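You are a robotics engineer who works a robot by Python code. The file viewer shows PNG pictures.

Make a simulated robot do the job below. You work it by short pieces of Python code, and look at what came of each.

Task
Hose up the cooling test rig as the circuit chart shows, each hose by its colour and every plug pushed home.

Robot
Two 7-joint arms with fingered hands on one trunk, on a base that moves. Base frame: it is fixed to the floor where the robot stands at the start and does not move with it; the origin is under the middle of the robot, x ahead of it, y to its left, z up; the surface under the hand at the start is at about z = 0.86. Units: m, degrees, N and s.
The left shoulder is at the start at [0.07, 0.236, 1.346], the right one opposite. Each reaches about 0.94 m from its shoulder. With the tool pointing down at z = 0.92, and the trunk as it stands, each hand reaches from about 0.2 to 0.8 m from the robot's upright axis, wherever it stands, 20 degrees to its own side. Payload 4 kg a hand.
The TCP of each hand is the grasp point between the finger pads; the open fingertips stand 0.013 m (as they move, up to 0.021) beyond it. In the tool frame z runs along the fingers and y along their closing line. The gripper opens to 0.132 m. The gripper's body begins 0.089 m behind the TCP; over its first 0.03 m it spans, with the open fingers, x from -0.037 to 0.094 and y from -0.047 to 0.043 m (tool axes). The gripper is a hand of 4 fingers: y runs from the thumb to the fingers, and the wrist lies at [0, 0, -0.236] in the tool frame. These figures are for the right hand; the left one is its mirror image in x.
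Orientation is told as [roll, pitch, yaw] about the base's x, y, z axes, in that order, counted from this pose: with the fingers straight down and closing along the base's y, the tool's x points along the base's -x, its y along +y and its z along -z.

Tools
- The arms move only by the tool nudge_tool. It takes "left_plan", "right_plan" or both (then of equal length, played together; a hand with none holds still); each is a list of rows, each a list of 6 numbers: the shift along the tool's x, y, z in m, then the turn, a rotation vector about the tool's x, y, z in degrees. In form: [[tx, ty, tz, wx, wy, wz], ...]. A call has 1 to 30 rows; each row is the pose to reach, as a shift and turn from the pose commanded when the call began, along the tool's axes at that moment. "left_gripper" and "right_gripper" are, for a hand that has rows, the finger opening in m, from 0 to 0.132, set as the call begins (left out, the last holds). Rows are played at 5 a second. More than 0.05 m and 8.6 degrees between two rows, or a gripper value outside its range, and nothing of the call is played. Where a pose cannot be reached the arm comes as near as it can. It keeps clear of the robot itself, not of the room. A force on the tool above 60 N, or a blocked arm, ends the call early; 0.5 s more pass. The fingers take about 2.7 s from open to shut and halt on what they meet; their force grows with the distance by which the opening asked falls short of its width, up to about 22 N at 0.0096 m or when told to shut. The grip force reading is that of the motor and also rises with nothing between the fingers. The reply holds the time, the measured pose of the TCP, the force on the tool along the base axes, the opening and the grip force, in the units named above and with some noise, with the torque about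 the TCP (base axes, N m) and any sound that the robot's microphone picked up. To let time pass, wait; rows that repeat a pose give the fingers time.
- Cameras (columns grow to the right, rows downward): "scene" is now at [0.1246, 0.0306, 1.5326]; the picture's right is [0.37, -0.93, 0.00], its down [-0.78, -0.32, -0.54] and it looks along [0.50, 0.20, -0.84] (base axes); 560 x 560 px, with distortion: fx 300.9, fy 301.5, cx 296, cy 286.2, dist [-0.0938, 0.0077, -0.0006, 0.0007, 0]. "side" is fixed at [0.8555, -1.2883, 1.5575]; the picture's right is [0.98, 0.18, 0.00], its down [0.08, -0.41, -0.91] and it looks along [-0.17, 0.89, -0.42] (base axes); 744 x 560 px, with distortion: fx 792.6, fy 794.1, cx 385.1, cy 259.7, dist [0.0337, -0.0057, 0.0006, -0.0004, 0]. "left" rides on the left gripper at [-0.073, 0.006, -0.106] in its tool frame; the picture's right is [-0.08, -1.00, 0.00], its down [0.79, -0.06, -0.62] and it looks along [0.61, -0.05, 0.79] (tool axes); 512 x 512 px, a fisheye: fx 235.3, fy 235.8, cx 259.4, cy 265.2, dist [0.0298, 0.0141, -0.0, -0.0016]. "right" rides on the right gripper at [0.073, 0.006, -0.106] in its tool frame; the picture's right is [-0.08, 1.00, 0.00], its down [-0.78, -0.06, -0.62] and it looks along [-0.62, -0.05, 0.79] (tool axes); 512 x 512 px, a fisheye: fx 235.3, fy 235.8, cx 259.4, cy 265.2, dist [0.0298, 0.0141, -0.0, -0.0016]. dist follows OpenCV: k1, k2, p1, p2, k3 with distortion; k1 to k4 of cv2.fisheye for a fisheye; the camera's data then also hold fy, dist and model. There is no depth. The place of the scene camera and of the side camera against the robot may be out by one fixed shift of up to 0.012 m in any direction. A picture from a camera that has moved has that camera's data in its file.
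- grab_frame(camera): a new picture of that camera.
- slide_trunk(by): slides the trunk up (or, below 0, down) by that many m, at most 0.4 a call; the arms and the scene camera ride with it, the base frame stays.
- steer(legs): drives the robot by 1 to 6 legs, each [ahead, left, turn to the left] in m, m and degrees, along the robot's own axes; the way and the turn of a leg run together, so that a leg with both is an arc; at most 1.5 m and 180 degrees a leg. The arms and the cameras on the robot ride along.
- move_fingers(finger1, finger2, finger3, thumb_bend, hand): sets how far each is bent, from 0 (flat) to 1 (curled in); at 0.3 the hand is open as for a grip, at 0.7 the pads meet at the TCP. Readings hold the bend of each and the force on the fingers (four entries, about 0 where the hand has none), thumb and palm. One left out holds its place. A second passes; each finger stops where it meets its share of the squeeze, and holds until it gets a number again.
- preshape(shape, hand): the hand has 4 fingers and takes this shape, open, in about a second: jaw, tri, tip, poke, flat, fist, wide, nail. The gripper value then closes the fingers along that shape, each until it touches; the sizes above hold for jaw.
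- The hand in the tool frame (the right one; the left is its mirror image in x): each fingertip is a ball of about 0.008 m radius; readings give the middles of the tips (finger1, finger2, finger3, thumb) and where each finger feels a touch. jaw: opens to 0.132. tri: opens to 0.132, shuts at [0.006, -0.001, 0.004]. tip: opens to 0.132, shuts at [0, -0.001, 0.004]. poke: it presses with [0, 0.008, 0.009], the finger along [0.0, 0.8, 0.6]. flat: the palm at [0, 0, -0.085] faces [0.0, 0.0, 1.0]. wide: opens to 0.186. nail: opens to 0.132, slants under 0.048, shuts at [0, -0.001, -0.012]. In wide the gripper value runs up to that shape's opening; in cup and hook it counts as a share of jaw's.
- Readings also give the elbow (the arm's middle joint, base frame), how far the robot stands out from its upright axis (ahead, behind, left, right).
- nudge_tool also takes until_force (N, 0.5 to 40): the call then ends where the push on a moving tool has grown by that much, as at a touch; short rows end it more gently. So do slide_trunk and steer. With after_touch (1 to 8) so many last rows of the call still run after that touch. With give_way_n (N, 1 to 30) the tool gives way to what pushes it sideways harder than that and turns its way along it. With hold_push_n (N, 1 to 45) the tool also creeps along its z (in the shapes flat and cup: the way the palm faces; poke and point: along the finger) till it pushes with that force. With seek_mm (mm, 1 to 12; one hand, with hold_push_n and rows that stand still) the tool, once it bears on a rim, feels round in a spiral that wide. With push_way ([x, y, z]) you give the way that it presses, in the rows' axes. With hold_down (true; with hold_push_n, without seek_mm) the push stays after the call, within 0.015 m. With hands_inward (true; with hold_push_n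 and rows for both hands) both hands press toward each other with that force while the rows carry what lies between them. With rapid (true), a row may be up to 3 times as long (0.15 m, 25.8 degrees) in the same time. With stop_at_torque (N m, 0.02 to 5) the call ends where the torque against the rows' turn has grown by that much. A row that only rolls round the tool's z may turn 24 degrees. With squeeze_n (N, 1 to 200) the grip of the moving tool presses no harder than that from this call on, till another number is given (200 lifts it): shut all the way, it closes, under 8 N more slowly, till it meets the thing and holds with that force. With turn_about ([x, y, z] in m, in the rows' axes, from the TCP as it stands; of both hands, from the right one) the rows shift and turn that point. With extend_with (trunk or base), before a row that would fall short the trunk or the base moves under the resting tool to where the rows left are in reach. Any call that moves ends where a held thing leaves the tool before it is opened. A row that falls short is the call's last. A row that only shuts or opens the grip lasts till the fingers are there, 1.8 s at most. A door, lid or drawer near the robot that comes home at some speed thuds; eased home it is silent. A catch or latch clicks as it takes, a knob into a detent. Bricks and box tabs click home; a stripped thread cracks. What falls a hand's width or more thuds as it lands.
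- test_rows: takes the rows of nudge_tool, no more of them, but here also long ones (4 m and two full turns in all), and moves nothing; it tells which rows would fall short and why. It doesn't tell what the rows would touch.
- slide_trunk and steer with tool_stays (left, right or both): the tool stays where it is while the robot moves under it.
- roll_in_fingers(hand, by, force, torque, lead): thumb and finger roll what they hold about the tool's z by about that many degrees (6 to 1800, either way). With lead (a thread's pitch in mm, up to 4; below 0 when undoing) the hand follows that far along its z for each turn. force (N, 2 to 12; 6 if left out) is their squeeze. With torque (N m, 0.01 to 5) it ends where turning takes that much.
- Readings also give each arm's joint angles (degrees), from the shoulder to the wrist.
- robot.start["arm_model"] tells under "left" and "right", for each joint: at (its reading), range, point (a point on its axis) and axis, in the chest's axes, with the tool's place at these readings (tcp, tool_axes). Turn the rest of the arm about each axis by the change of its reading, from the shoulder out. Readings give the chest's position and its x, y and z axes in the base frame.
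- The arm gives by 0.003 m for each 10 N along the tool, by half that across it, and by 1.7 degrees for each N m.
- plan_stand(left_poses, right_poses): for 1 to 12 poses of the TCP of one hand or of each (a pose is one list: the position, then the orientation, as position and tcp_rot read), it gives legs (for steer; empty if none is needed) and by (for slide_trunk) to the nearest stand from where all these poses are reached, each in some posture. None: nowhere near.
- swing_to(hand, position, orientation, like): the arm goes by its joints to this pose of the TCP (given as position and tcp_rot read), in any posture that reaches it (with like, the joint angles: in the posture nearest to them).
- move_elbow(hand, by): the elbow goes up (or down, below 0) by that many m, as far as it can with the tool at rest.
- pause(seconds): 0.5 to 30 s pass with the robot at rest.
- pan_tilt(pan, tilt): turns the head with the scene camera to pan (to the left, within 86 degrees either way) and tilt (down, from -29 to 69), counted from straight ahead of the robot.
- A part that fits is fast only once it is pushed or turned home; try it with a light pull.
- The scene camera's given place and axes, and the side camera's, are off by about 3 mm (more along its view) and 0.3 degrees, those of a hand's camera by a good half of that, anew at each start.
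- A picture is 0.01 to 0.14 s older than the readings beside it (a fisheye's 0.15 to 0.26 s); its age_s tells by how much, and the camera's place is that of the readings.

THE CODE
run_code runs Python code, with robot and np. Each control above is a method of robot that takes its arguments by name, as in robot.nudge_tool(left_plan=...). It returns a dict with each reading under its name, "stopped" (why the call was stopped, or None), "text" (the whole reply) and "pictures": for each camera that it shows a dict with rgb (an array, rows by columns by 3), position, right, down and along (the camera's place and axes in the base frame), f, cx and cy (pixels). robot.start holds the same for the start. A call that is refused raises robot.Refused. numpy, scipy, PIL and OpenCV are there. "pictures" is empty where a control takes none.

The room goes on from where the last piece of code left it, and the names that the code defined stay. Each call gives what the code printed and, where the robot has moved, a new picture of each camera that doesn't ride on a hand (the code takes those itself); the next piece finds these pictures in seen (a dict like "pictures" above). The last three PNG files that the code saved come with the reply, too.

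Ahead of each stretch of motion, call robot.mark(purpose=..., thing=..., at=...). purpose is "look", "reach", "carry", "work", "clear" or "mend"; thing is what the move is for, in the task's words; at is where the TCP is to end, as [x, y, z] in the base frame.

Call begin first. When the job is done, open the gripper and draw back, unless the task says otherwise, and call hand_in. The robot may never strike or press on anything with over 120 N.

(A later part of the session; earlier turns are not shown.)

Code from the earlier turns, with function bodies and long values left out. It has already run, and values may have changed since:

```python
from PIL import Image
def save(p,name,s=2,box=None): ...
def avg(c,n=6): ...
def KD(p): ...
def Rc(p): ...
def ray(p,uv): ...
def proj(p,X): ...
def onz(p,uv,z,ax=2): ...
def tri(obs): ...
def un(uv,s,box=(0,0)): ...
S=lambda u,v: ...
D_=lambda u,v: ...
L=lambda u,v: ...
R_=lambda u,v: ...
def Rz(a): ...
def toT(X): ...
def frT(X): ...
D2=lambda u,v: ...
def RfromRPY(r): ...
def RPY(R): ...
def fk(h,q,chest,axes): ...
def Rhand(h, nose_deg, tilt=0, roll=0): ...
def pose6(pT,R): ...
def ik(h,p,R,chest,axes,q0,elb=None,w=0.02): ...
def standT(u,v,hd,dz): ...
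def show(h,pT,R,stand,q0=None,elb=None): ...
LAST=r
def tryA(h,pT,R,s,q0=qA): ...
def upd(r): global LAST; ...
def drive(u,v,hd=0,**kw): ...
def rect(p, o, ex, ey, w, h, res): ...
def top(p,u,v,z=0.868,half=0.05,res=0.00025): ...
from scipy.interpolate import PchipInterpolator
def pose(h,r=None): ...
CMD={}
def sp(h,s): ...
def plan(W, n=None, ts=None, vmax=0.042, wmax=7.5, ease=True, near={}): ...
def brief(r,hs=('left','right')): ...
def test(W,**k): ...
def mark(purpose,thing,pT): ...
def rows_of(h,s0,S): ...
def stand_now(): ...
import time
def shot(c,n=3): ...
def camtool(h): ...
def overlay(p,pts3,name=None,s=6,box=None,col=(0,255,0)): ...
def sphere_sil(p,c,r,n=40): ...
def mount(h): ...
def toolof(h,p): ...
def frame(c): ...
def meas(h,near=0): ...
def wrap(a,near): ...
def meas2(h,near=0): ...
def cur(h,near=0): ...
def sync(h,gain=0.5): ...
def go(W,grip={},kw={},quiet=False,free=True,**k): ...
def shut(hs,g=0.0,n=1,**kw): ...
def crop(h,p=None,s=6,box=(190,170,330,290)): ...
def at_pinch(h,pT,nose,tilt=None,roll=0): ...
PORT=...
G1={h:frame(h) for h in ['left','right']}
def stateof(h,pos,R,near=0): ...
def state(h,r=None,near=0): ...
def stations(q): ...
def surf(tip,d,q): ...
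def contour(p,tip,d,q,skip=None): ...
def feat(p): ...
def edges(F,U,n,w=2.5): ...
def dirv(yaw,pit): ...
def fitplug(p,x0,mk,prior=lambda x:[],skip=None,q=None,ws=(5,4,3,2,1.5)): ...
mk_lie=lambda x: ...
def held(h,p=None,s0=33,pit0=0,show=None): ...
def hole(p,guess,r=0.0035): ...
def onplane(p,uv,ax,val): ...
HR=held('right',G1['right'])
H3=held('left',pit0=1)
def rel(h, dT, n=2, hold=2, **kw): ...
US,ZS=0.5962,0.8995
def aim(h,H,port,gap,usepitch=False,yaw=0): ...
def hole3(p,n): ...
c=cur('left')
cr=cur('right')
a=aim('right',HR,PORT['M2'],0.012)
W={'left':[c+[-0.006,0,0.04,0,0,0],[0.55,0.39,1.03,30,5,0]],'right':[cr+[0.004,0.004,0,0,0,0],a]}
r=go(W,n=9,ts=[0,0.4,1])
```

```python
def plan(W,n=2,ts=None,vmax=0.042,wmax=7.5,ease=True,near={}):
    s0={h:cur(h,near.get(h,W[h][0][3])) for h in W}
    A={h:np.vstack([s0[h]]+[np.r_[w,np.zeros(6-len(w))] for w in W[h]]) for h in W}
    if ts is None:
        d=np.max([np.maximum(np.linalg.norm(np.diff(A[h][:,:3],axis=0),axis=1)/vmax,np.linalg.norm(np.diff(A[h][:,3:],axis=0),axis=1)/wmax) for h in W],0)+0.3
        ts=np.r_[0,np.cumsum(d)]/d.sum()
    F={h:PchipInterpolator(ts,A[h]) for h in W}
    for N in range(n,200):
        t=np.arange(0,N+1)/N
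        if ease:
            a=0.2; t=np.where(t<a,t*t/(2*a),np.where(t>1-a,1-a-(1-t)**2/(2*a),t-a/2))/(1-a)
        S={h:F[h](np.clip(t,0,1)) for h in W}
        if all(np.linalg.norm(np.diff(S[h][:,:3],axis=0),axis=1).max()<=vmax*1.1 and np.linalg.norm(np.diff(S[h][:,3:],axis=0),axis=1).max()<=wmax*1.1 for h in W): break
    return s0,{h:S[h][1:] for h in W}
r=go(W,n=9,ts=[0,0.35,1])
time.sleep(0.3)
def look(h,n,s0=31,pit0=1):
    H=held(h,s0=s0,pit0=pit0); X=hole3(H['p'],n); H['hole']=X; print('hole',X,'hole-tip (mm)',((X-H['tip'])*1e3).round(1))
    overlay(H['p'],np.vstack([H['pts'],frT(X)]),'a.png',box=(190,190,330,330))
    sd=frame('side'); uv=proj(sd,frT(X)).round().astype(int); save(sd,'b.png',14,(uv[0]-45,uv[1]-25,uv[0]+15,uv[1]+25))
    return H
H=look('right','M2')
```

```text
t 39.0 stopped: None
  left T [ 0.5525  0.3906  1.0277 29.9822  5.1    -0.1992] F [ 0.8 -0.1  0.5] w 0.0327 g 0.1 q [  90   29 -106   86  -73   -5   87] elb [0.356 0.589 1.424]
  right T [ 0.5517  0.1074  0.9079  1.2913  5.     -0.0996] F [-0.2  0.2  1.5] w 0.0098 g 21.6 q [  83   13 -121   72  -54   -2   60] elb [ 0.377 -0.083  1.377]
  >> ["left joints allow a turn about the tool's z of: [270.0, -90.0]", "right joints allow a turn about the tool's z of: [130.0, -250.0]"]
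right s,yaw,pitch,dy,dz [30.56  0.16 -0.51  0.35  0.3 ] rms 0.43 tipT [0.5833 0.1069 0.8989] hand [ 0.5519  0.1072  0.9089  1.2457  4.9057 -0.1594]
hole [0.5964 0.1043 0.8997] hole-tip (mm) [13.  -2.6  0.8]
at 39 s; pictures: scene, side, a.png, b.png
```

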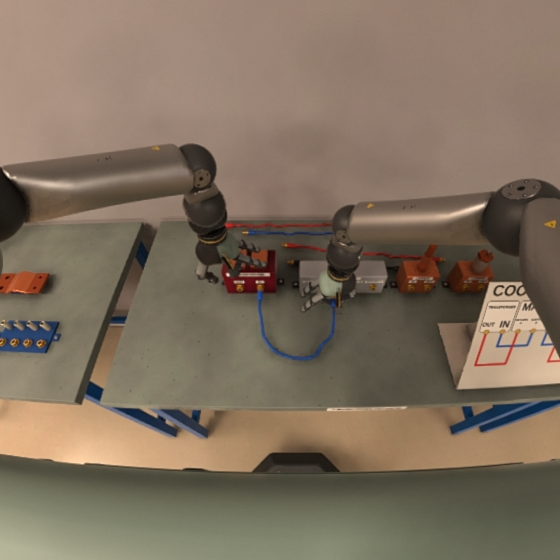

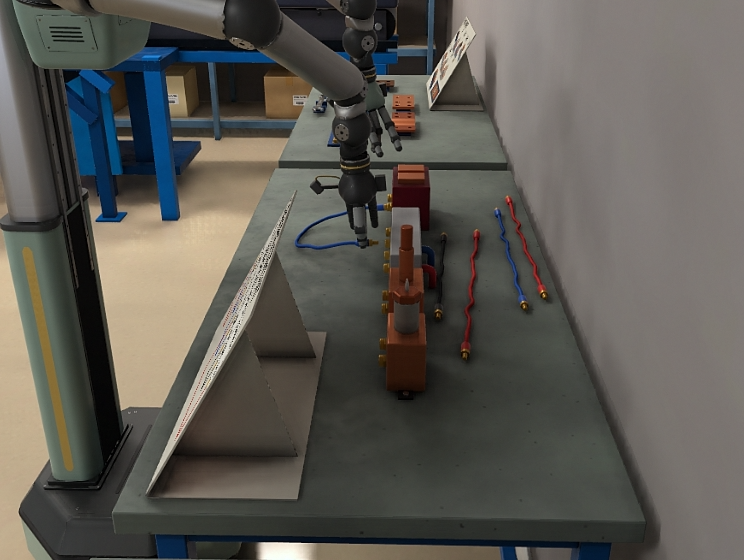

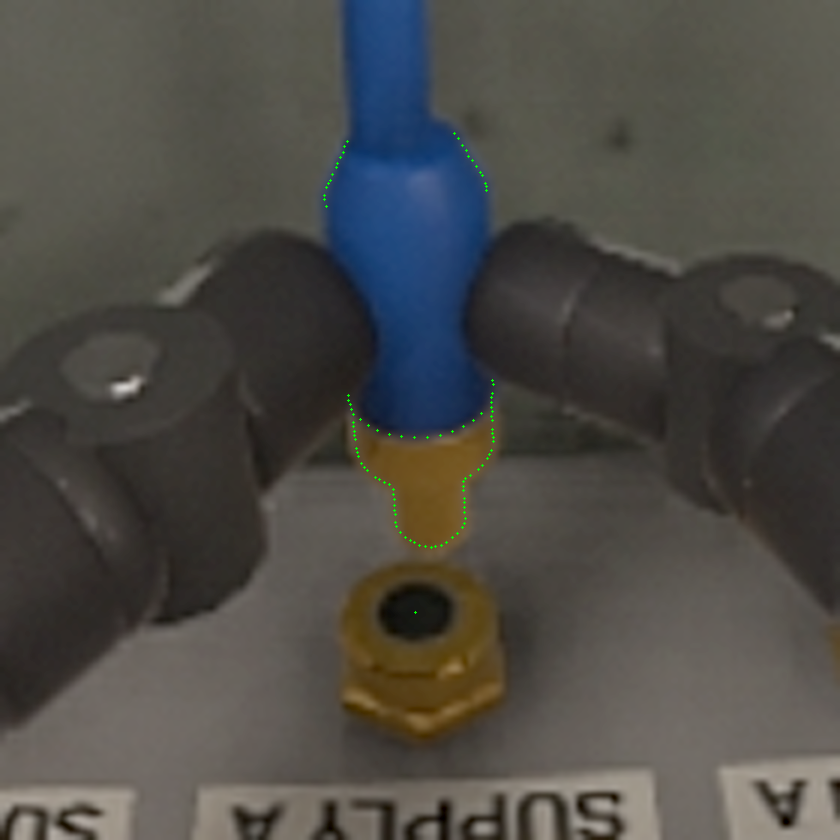

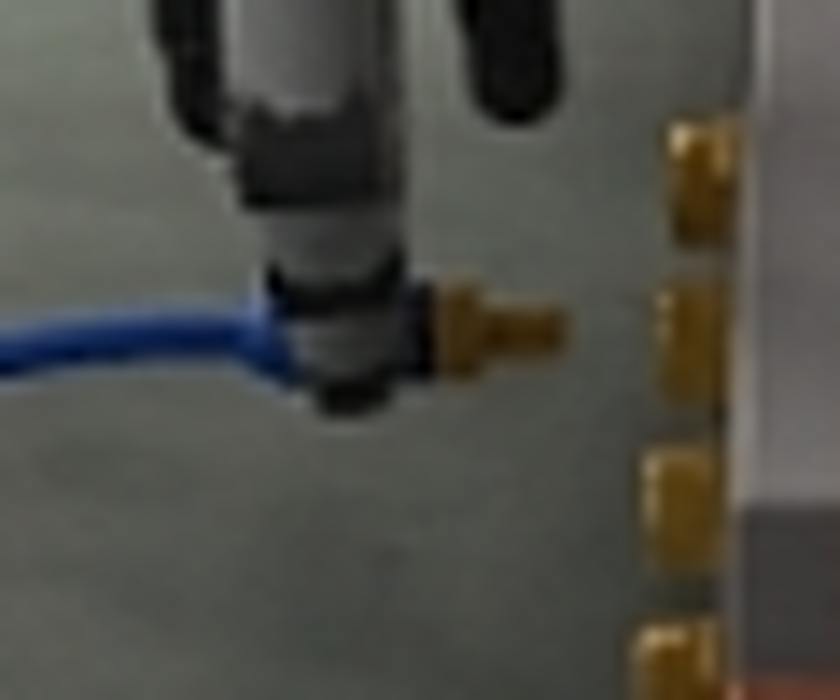

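```python
def insert(h,H,dv,dz,dyaw=0,dtilt=0,F=16,extra=0.006,thing=''):
    c=cur(h); gap=H['hole'][0]-H['tip'][0]
    st=H['st']; R1=Rhand(h,st[3]+dyaw,st[4]+dtilt,st[5]); R0_=Rhand(h,*st[3:])
    d=np.r_[np.array([0,dv,dz])-toT((R1-R0_)@H['tipH']),dyaw,dtilt,0]
    e=np.array([1,0,0,0,0,0.]); L=gap+0.0135+extra
    mark("work",thing,c+d+e*(gap+0.0135))
    S=[c+d*0.6+e*(gap-0.004)*0.5,c+d+e*(gap-0.004)]+[c+d+e*x for x in np.linspace(gap-0.004,L,8)[1:]]
    r=upd(robot.nudge_tool(**{h+'_plan':rows_of(h,c,S)},until_force=F)); CMD.pop(h,None)
    brief(r,[h]); m=meas(h); print('  ff',r[h+'_finger forces'],'depth est (mm)',round((m[0]-st[0]-d[0]-gap)*1e3,1),'hand',m.round(4))
    time.sleep(0.3); Image.fromarray(crop(h,box=(190,190,330,330))).save('a.png')
    return r
r=insert('right',H,-0.0024,0.0,dyaw=0.8,thing="blue hose plug into SUPPLY A")
```

```text
t 41.2 stopped: None heard: snap
  right T [ 0.5797  0.1064  0.908   1.9847  4.4    -0.1994] F [-11.6  -0.5   0.7] w 0.0097 g 22.2 q [  82   10 -122   63  -54    4   55] elb [ 0.378 -0.062  1.372]
  >> ["right joints allow a turn about the tool's z of: [300.0, -240.0]", 'heard: snap']
  ff [0.0, 19.7, 0.0, 0.1, 20.0, 0.0] depth est (mm) 13.7 hand [ 0.5786  0.1069  0.9088  2.0891  4.2352 -0.2243]
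at 41 s; pictures: scene, side, a.png
```

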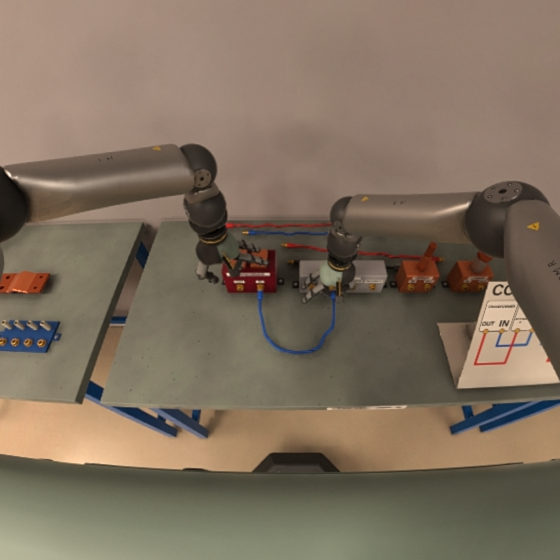

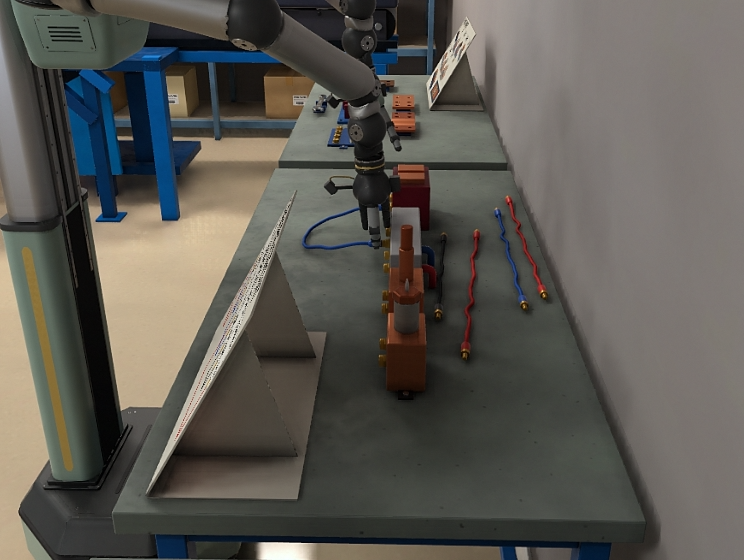

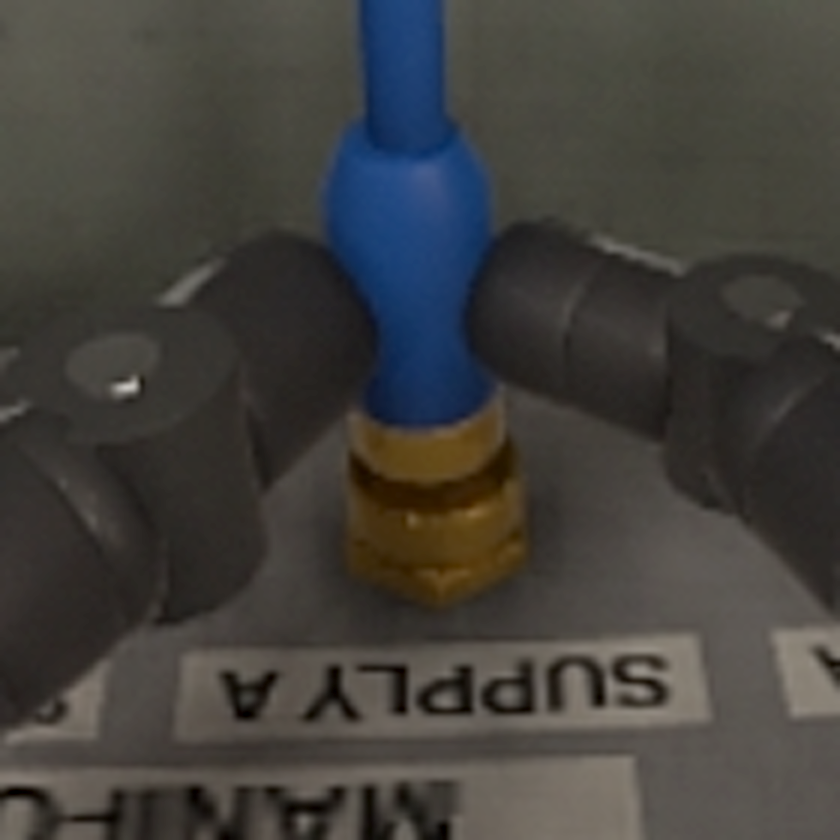

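```python
def pulltest(h,thing):
    f=toT(LAST[h+'_wrist_force'])[0]; m0=meas2(h)
    mark("work","light pull on "+thing,m0)
    r=rel(h,[-(4.0-f)/2700,0,0]); m1=meas2(h)
    print('  moved (mm)',((m1-m0)[:3]*1e3).round(1))
    time.sleep(0.3); Image.fromarray(crop(h,box=(190,190,330,330))).save('b.png')
    return r
r=pulltest('right','the blue plug in SUPPLY A')
```

```text
t 42.0 stopped: None
  right T [ 0.5793  0.106   0.9065  1.7918  4.7    -0.0997] F [-2.8  0.2  0.5] w 0.0097 g 22.3 q [  82   11 -121   64  -54    2   56] elb [ 0.38  -0.065  1.373]
  >> ["right joints allow a turn about the tool's z of: [300.0, -240.0]"]
  moved (mm) [-0.3 -0.9  0.4]
at 42 s; pictures: scene, side, b.png
```

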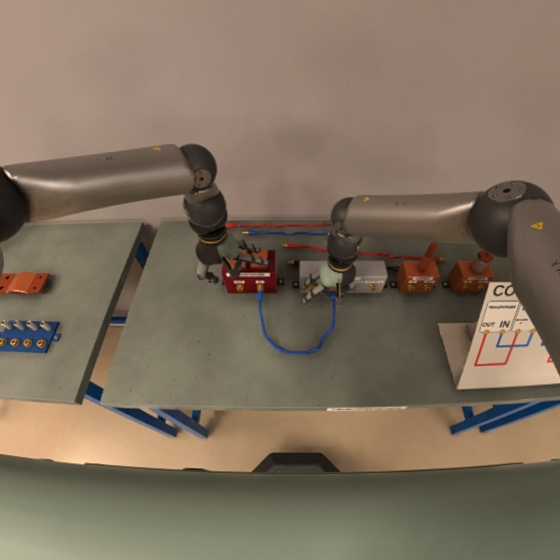

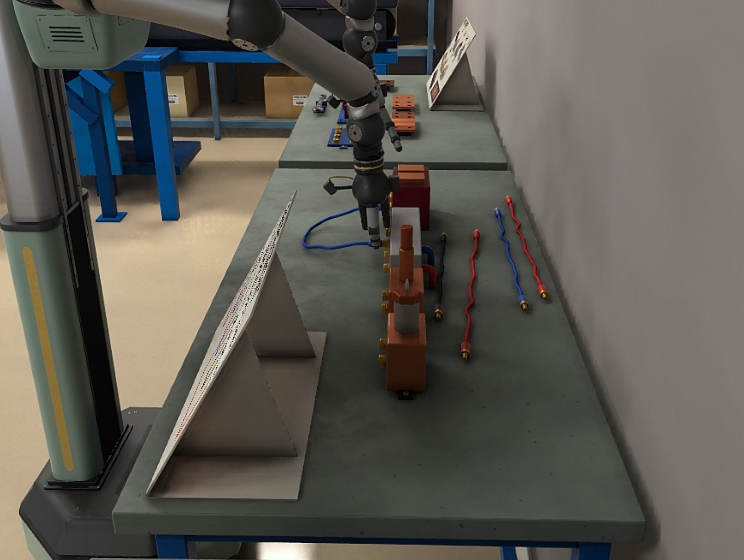

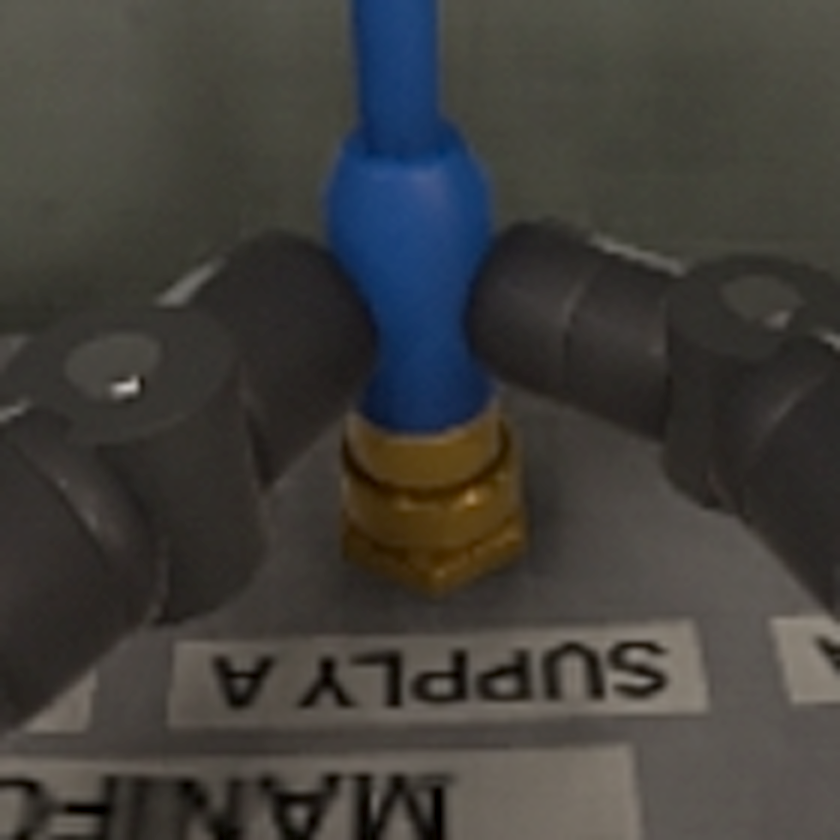

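```python
r=pulltest('right','the blue plug in SUPPLY A')
```

```text
t 42.9 stopped: None
  right T [ 0.579   0.1059  0.9066  1.7829  4.9    -0.1993] F [0.6 0.6 0. ] w 0.0096 g 22.0 q [  82   11 -121   65  -54    2   56] elb [ 0.378 -0.069  1.369]
  >> ["right joints allow a turn about the tool's z of: [310.0, -240.0]"]
  moved (mm) [-0.3  0.1 -0.3]
at 43 s; pictures: scene, side, b.png
```

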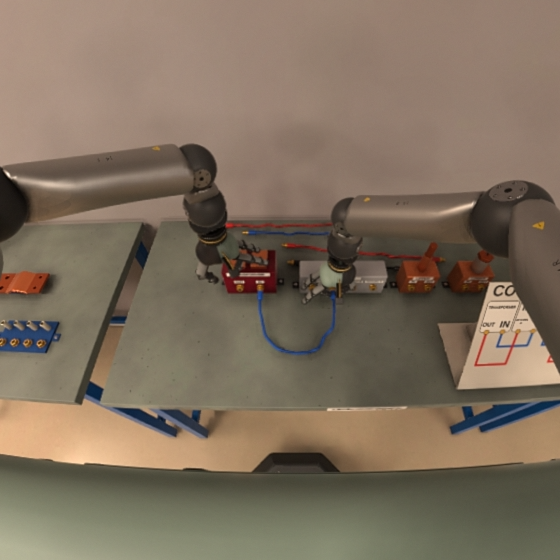

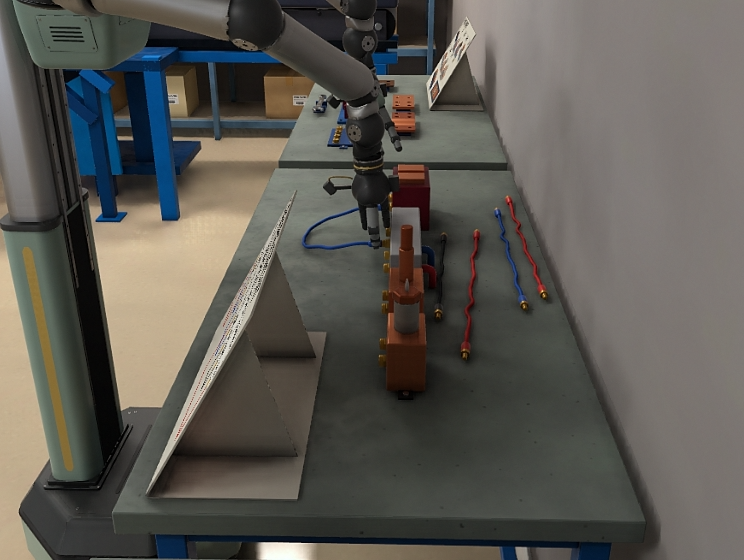

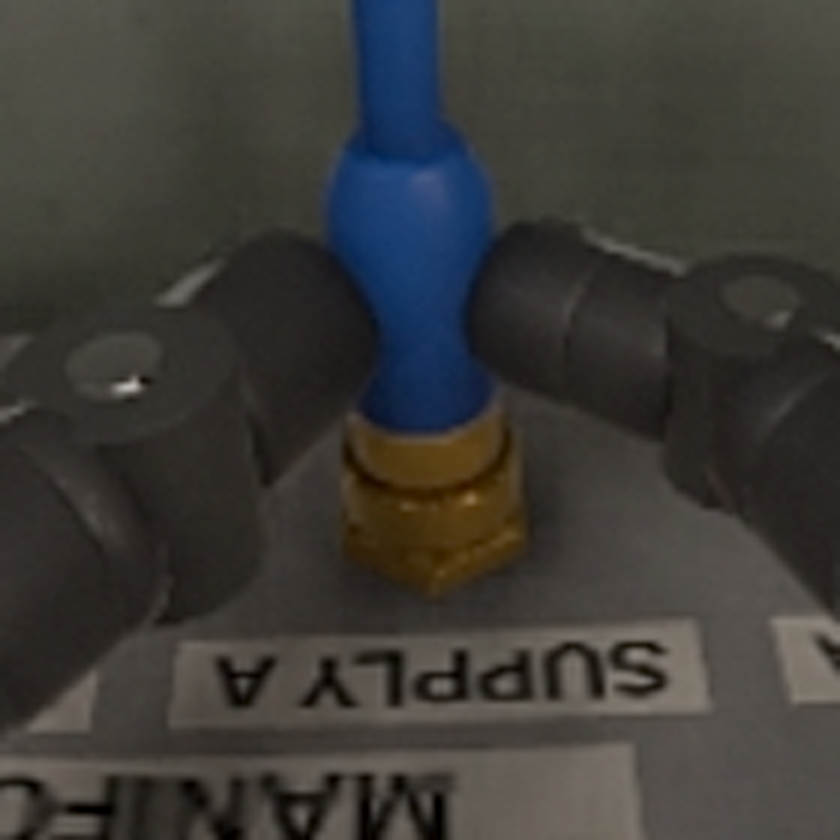

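```python
r=rel('right',[-0.0025,0,0]); print(meas('right'))
time.sleep(0.3); Image.fromarray(crop('right',box=(190,190,330,330))).save('b.png')
```

```text
t 43.8 stopped: None
  right T [ 0.5788  0.1058  0.9067  1.6911  5.1    -0.0996] F [ 6.   0.7 -1.1] w 0.0095 g 21.6 q [  82   11 -121   66  -54    1   56] elb [ 0.379 -0.067  1.373]
  >> ["right joints allow a turn about the tool's z of: [310.0, -240.0]"]
[ 0.5785  0.1062  0.91    1.7369  5.0645 -0.1987]
at 44 s; pictures: scene, side, b.png
```

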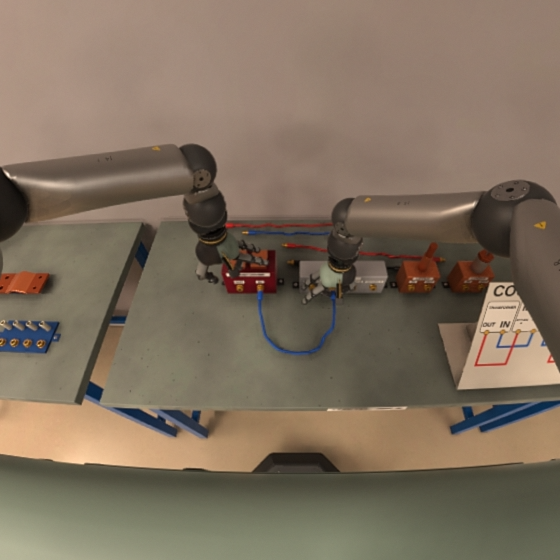

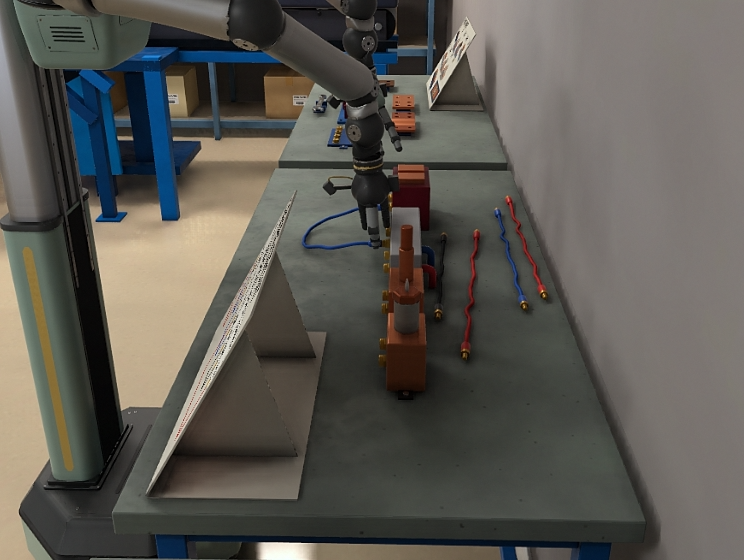

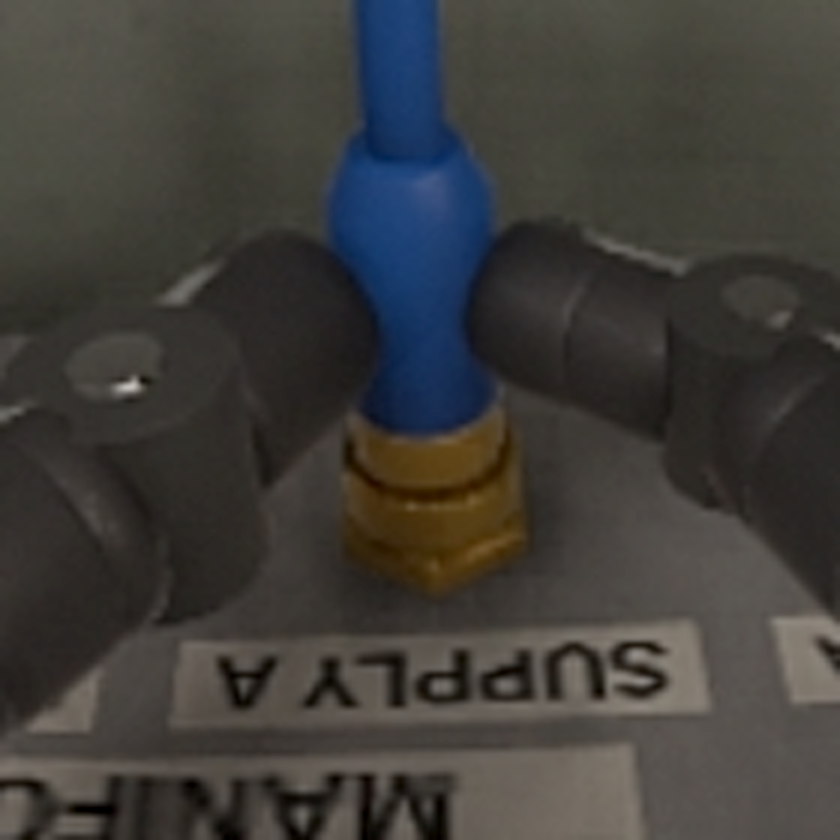

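```python
def dbox(p,lo,hi): return np.linalg.norm(np.maximum(np.maximum(np.array(lo)-p,p-np.array(hi)),0),axis=1)
def dseg(p,a,b):
    a=np.array(a,float);b=np.array(b,float);t=np.clip((p-a)@(b-a)/((b-a)@(b-a)),0,1); return np.linalg.norm(p-a-t[:,None]*(b-a),axis=1)
def dchart(p):
    d2=dseg(p[:,[0,2]],[0.311,0.86],[0.467,1.125]); dv=np.maximum(np.maximum(-0.64-p[:,1],p[:,1]+0.202),0); return np.hypot(d2,dv)
def dgusset(p):
    d2=dseg(p[:,[0,2]],[0.495,0.86],[0.43,1.06]); return np.hypot(d2,np.minimum(abs(p[:,1]+0.262),abs(p[:,1]+0.55)))
OBST=dict(chart=dchart,gusset=dgusset,wall=lambda p:0.9715-p[:,0],
 T=lambda p:dbox(p,[0.609,0.272,0.8],[0.695,0.417,0.976]),M=lambda p:dbox(p,[0.609,-0.049,0.8],[0.672,0.197,0.945]),
 U=lambda p:dbox(p,[0.609,-0.205,0.8],[0.673,-0.098,0.941]),L=lambda p:dbox(p,[0.609,-0.376,0.8],[0.673,-0.272,0.941]),
 postU=lambda p:dseg(p,[0.641,-0.155,0.9],[0.641,-0.155,1.04])-0.012,postL=lambda p:np.minimum(dseg(p,[0.641,-0.325,0.9],[0.641,-0.325,0.995])-0.021,dseg(p,[0.641,-0.325,0.9],[0.641,-0.325,1.027])-0.003))
def handsph(h,s,w=0.015):
    p,R=sp(h,s); sx=-1 if h=='left' else 1; o=(w-0.015)/2
    L=[([0,0,-0.236],0.045),([0,0,-0.2],0.036),([0,0,-0.165],0.036),([0,0,-0.12],0.043),([sx*0.078,0.006,-0.112],0.022),
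       ([-sx*0.048,0.012,-0.13],0.014),([-sx*0.048,-0.012,-0.13],0.014),
       ([0,0.013+o,0.006],0.009),([0,0.033+o*.8,-0.012],0.011),([0,0.052+o*.4,-0.04],0.012),([0,-0.014-o,0.005],0.009),([0,-0.033-o*.8,-0.012],0.012),([0,-0.054-o*.4,-0.04],0.013),([0,-0.042,-0.07],0.012)]
    for x in (-0.023,0.023): L+=[([x,0.102,-0.012],0.009),([x,0.085,-0.03],0.01),([x,0.065,-0.052],0.011),([x,0.045,-0.075],0.011)]
    return np.array([toT(p+R@np.array(c)) for c,r in L]),np.array([r for c,r in L])
def clear(h,s,pts=None,w=0.015,lim=0.02):
    C,r=handsph(h,s,w)
    if pts is not None:
        Q=np.array([toT(x) for x in pts]); t=np.linspace(0,1,8)[:,None]
        C=np.vstack([C,Q[1]+(Q[3]-Q[1])*t,Q[3]+(Q[4]-Q[3])*t]); r=np.r_[r,[0.062]*8,np.linspace(0.058,0.042,8)]
    o={}
    for k,f in OBST.items():
        d=f(C)-r
        if d.min()<lim: o[k]=(round(float(d.min()),3),int(d.argmin()))
    return o
def survey(stand,items):
    s=standT(*stand); print('stand',stand)
    for h,pT,nd,tl in items:
        st=at_pinch(h,pT,nd,tl); q,e,pts=tryA(h,st[:3],Rhand(h,nd,tl),s,np.array([80,20,-115,85,-60,-10,90.]))
        print('  ',h,pT,nd,round(e,3),q.round().astype(int),'elb',toT(pts[3]).round(2),clear(h,st,pts))
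FB=[('left',[0.845,0.365,0.868],90,5),('right',[0.845,-0.077,0.868],-90,5),('left',[0.62,0.35,1.05],80,5),('right',[0.62,-0.07,1.05],-80,5),('left',[0.52,0.12,0.95],0,5),('right',[0.55,-0.129,0.9],0,5),('right',[0.575,-0.129,0.9],0,5),('left',[0.575,0.046,0.9],0,5)]
for stand in [(0.17,0.10,0,0.0),(0.17,0.10,0,-0.04),(0.20,0.10,0,0.0)]: survey(stand,FB)
MR=[('left',[0.797,0.226,0.868],92,3),('right',[0.745,-0.255,0.868],-95,3),('left',[0.64,0.2,1.13],85,3),('right',[0.64,-0.27,1.13],-85,3),('left',[0.53,-0.015,0.93],0,3),('right',[0.553,-0.352,0.9],0,3),('right',[0.575,-0.352,0.9],0,3),('left',[0.575,-0.015,0.9],0,3),('right',[0.553,-0.301,0.9],0,3),('left',[0.553,-0.18,0.9],0,3),('left',[0.575,-0.18,0.9],0,3)]
for stand in [(0.15,-0.08,0,0.0),(0.17,0.0,0,0.0)]: survey(stand,MR)
```

```text
stand (0.17, 0.1, 0, 0.0)
   left [0.845, 0.365, 0.868] 90 0.0 [  81   11 -116   30  -70   14  114] elb [0.58 0.37 1.28] {'wall': (0.015, 14)}
   right [0.845, -0.077, 0.868] -90 0.0 [  81    0 -124   27  -68   21  124] elb [ 0.58 -0.11  1.27] {'wall': (0.015, 14)}
   left [0.62, 0.35, 1.05] 80 0.0 [ 110   47 -111  120  -82    6  151] elb [0.48 0.57 1.42] {}
   right [0.62, -0.07, 1.05] -80 0.0 [ 107   34 -107  118  -82    8  162] elb [ 0.53 -0.31  1.43] {}
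   left [0.52, 0.12, 0.95] 0 0.0 [  93   11 -109  124  -75  -12  111] elb [0.58 0.37 1.36] {}
   right [0.55, -0.129, 0.9] 0 0.0 [  92   49 -120  128  -65  -21   74] elb [ 0.48 -0.38  1.34] {}
   right [0.575, -0.129, 0.9] 0 0.0 [  92   48 -119  124  -64  -18   72] elb [ 0.49 -0.38  1.34] {'M': (0.004, 14), 'postU': (0.008, 6)}
   left [0.575, 0.046, 0.9] 0 0.0 [  87    1 -110  100  -72  -11   99] elb [0.58 0.31 1.31] {'M': (0.004, 19)}
stand (0.17, 0.1, 0, -0.04)
   left [0.845, 0.365, 0.868] 90 0.0 [  84   15 -110   37  -74    9  115] elb [0.58 0.39 1.26] {'wall': (0.015, 14)}
   right [0.845, -0.077, 0.868] -90 0.0 [  84    4 -112   31  -75   12  121] elb [ 0.58 -0.13  1.26] {'wall': (0.015, 14)}
   left [0.62, 0.35, 1.05] 80 0.0 [ 118   46 -114  121  -82   13  151] elb [0.47 0.56 1.42] {}
   right [0.62, -0.07, 1.05] -80 0.0 [ 114   34 -108  119  -82   14  162] elb [ 0.52 -0.31  1.42] {}
   left [0.52, 0.12, 0.95] 0 0.0 [  98   12 -105  127  -77   -6  114] elb [0.58 0.38 1.35] {}
   right [0.55, -0.129, 0.9] 0 0.0 [  96   51 -117  132  -70  -16   78] elb [ 0.48 -0.39  1.32] {}
   right [0.575, -0.129, 0.9] 0 0.0 [  96   50 -116  127  -69  -14   75] elb [ 0.48 -0.38  1.32] {'M': (0.004, 14), 'postU': (0.008, 6)}
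   left [0.575, 0.046, 0.9] 0 0.0 [  91    1 -107  104  -74   -8  102] elb [0.58 0.31 1.3 ] {'M': (0.004, 19)}
stand (0.2, 0.1, 0, 0.0)
   left [0.845, 0.365, 0.868] 90 0.0 [  81   21 -107   48  -72    2  120] elb [0.6  0.43 1.28] {'wall': (0.015, 14)}
   right [0.845, -0.077, 0.868] -90 0.0 [  80   10 -106   44  -74    1  126] elb [ 0.61 -0.17  1.28] {'wall': (0.015, 14)}
   left [0.62, 0.35, 1.05] 80 0.0 [ 111   49 -112  127  -82    6  156] elb [0.5  0.58 1.43] {}
   right [0.62, -0.07, 1.05] -80 0.0 [ 108   35 -106  124  -82    7  167] elb [ 0.56 -0.31  1.43] {}
   left [0.52, 0.12, 0.95] 0 0.0 [  93    9 -109  128  -76  -13  118] elb [0.61 0.36 1.35] {}
   right [0.55, -0.129, 0.9] 0 0.0 [  91   50 -121  133  -65  -24   78] elb [ 0.51 -0.39  1.33] {}
   right [0.575, -0.129, 0.9] 0 0.0 [  91   50 -120  129  -65  -22   75] elb [ 0.51 -0.38  1.33] {'M': (0.004, 14), 'postU': (0.008, 6)}
   left [0.575, 0.046, 0.9] 0 0.0 [  86    0 -110  105  -73  -13  104] elb [0.61 0.3  1.31] {'M': (0.004, 19)}
stand (0.15, -0.08, 0, 0.0)
   left [0.797, 0.226, 0.868] 92 0.0 [  81   25 -107   47  -70    5  116] elb [0.54 0.27 1.28] {}
   right [0.745, -0.255, 0.868] -95 0.0 [  80   21 -102   66  -74   -4  141] elb [ 0.55 -0.41  1.28] {'L': (0.018, 12)}
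   left [0.64, 0.2, 1.13] 85 0.0 [ 125   46 -119  110  -82   20  144] elb [0.44 0.38 1.48] {}
   right [0.64, -0.27, 1.13] -85 0.0 [ 120   35 -111  110  -82   20  156] elb [ 0.48 -0.49  1.48] {}
   left [0.53, -0.015, 0.93] 0 0.0 [  92   20 -111  121  -71  -12   99] elb [0.55 0.25 1.35] {}
   right [0.553, -0.352, 0.9] 0 0.0 [  93   55 -120  122  -64  -15   63] elb [ 0.44 -0.59  1.34] {}
   right [0.575, -0.352, 0.9] 0 0.0 [  93   53 -119  118  -64  -13   62] elb [ 0.45 -0.58  1.34] {'L': (0.004, 15), 'postL': (0.014, 5)}
   left [0.575, -0.015, 0.9] 0 0.0 [  89   20 -113  110  -68  -11   89] elb [0.55 0.24 1.33] {'U': (0.003, 19)}
   right [0.553, -0.301, 0.9] 0 0.0 [  92   46 -119  122  -65  -16   73] elb [ 0.48 -0.55  1.34] {'gusset': (0.018, 4)}
   left [0.553, -0.18, 0.9] 0 0.0 [  86   -6 -108   91  -72   -7   98] elb [0.56 0.09 1.31] {}
   left [0.575, -0.18, 0.9] 0 0.0 [  86   -6 -109   87  -72   -6   94] elb [0.56 0.09 1.31] {'L': (0.003, 18), 'postU': (0.003, 6)}
stand (0.17, 0.0, 0, 0.0)
   left [0.797, 0.226, 0.868] 92 0.0 [  80   22 -104   56  -72    0  128] elb [0.56 0.34 1.28] {}
   right [0.745, -0.255, 0.868] -95 0.0 [  81   33 -104   75  -72   -4  138] elb [ 0.54 -0.4   1.29] {'L': (0.018, 12)}
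   left [0.64, 0.2, 1.13] 85 0.0 [ 121   38 -111  115  -82   20  158] elb [0.49 0.43 1.48] {}
   right [0.64, -0.27, 1.13] -85 0.0 [ 126   47 -118  115  -82   20  149] elb [ 0.46 -0.47  1.48] {}
   left [0.53, -0.015, 0.93] 0 0.0 [  90    6 -108  114  -74  -10  107] elb [0.59 0.24 1.34] {}
   right [0.553, -0.352, 0.9] 0 0.0 [  91   71 -118  122  -65  -16   48] elb [ 0.38 -0.56  1.33] {}
   right [0.575, -0.352, 0.9] 0 0.0 [  93   68 -118  119  -64  -13   48] elb [ 0.39 -0.55  1.34] {'L': (0.004, 15), 'postL': (0.014, 5)}
   left [0.575, -0.015, 0.9] 0 0.0 [  87    7 -110  104  -71  -11   97] elb [0.58 0.25 1.32] {'U': (0.003, 19)}
   right [0.553, -0.301, 0.9] 0 0.0 [  92   62 -120  125  -65  -17   59] elb [ 0.42 -0.53  1.34] {'gusset': (0.018, 4)}
   left [0.553, -0.18, 0.9] 0 0.0 [  84  -20 -108   77  -74   -5   98] elb [0.55 0.09 1.3 ] {}
   left [0.575, -0.18, 0.9] 0 0.0 [  84  -20 -108   74  -73   -3   94] elb [0.55 0.09 1.31] {'L': (0.003, 18), 'postU': (0.003, 6)}
at 44 s; pictures: none, as the robot has not moved
```

```python
def release(h,thing,to,w=0.030):
    mark("clear",thing,to)
    r=upd(robot.nudge_tool(**{h+'_plan':[[0,0,0,0,0,0]],h+'_gripper':w})); brief(r,[h]); CMD.pop(h,None)
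    return cur(h)
c=release('right',"blue hose plug in SUPPLY A",[0.60,0.03,1.04])
cl=cur('left',30)
W={'right':[c+[-0.006,0,0.045,0,0,0],[0.575,0.07,1.01,-25,5,0],[0.60,0.03,1.04,-80,5,0]],'left':[cl+[0.005,0.01,0.002,6,0,0],[0.575,0.43,1.035,55,5,0],[0.60,0.47,1.04,85,5,0]]}
s0,S=plan(W); print([clear('right',s,w=0.03) for s in S['right']])
test(W)
r=go(W)
def ride(u,v,hd=0,**kw):
    r=drive(u,v,hd,**kw); CMD.clear(); return r
mark("reach","blue hose behind the rig",[0.81,-0.075,0.93])
r=ride(0.18,0.10); brief(r)
P2={c:frame(c) for c in ['scene','side','left','right']}
save(P2['scene'],'a.png');save(P2['left'],'b.png');save(P2['right'],'c.png')
```

```text
t 46.9 stopped: None
  right T [ 0.5778  0.1043  0.9084  1.6826  5.     -0.1992] F [ 0.3  0.1 -0.3] w 0.0314 g 0.0 q [  82   11 -121   65  -54    2   56] elb [ 0.379 -0.067  1.373]
  >> ["right joints allow a turn about the tool's z of: [310.0, -240.0]"]
[{'M': (0.005, 15)}, {'M': (0.01, 14)}, {'M': (0.018, 14)}, {}, {}, {}, {}, {}, {}, {}, {}, {}, {}, {}, {}, {}, {}, {}]
18 rows: every row is in reach
left fingertips at the last pose, as now bent (base frame): [[0.622, 0.541, 1.05], [0.542, 0.56, 1.034], [0.618, 0.587, 1.053], [0.492, 0.556, 1.035]]
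right fingertips at the last pose, as now bent (base frame): [[0.674, 0.179, 1.05], [0.608, 0.13, 1.035], [0.689, 0.135, 1.054], [0.562, 0.114, 1.037]]
t 50.9 stopped: None
  right T [  0.5982   0.0284   1.0393 -79.7833   4.8      0.1993] F [-0.   0.5 -0.3] w 0.0316 g 0.1 q [  94   19 -115   70  -72    8  131] elb [ 0.378 -0.111  1.446]
  left T [ 0.5992  0.4707  1.0379 84.9178  5.1     0.1992] F [ 0.2 -0.   0.2] w 0.0327 g 0.1 q [  94   27 -116   69  -72    8  128] elb [0.358 0.577 1.446]
  >> ["left joints allow a turn about the tool's z of: [310.0, -50.0]", "right joints allow a turn about the tool's z of: [50.0, -320.0]"]
base T [0.1766 0.1053 0.    ] 0.0 None
t 52.8 stopped: None
  left T [ 0.8084  0.3665  1.039  84.8091  5.2     0.0996] F [0.1 0.9 0.4] w 0.0327 g 0.0 q [  94   28 -116   70  -72    7  128] elb [0.567 0.475 1.447]
  right T [  0.8069  -0.0756   1.0384 -79.8167   4.8     -0.1993] F [ 0.4  0.  -1.5] w 0.0316 g 0.0 q [  94   19 -115   70  -72    8  131] elb [ 0.582 -0.218  1.448]
at 53 s; pictures: scene, side, a.png, b.png, c.png
```

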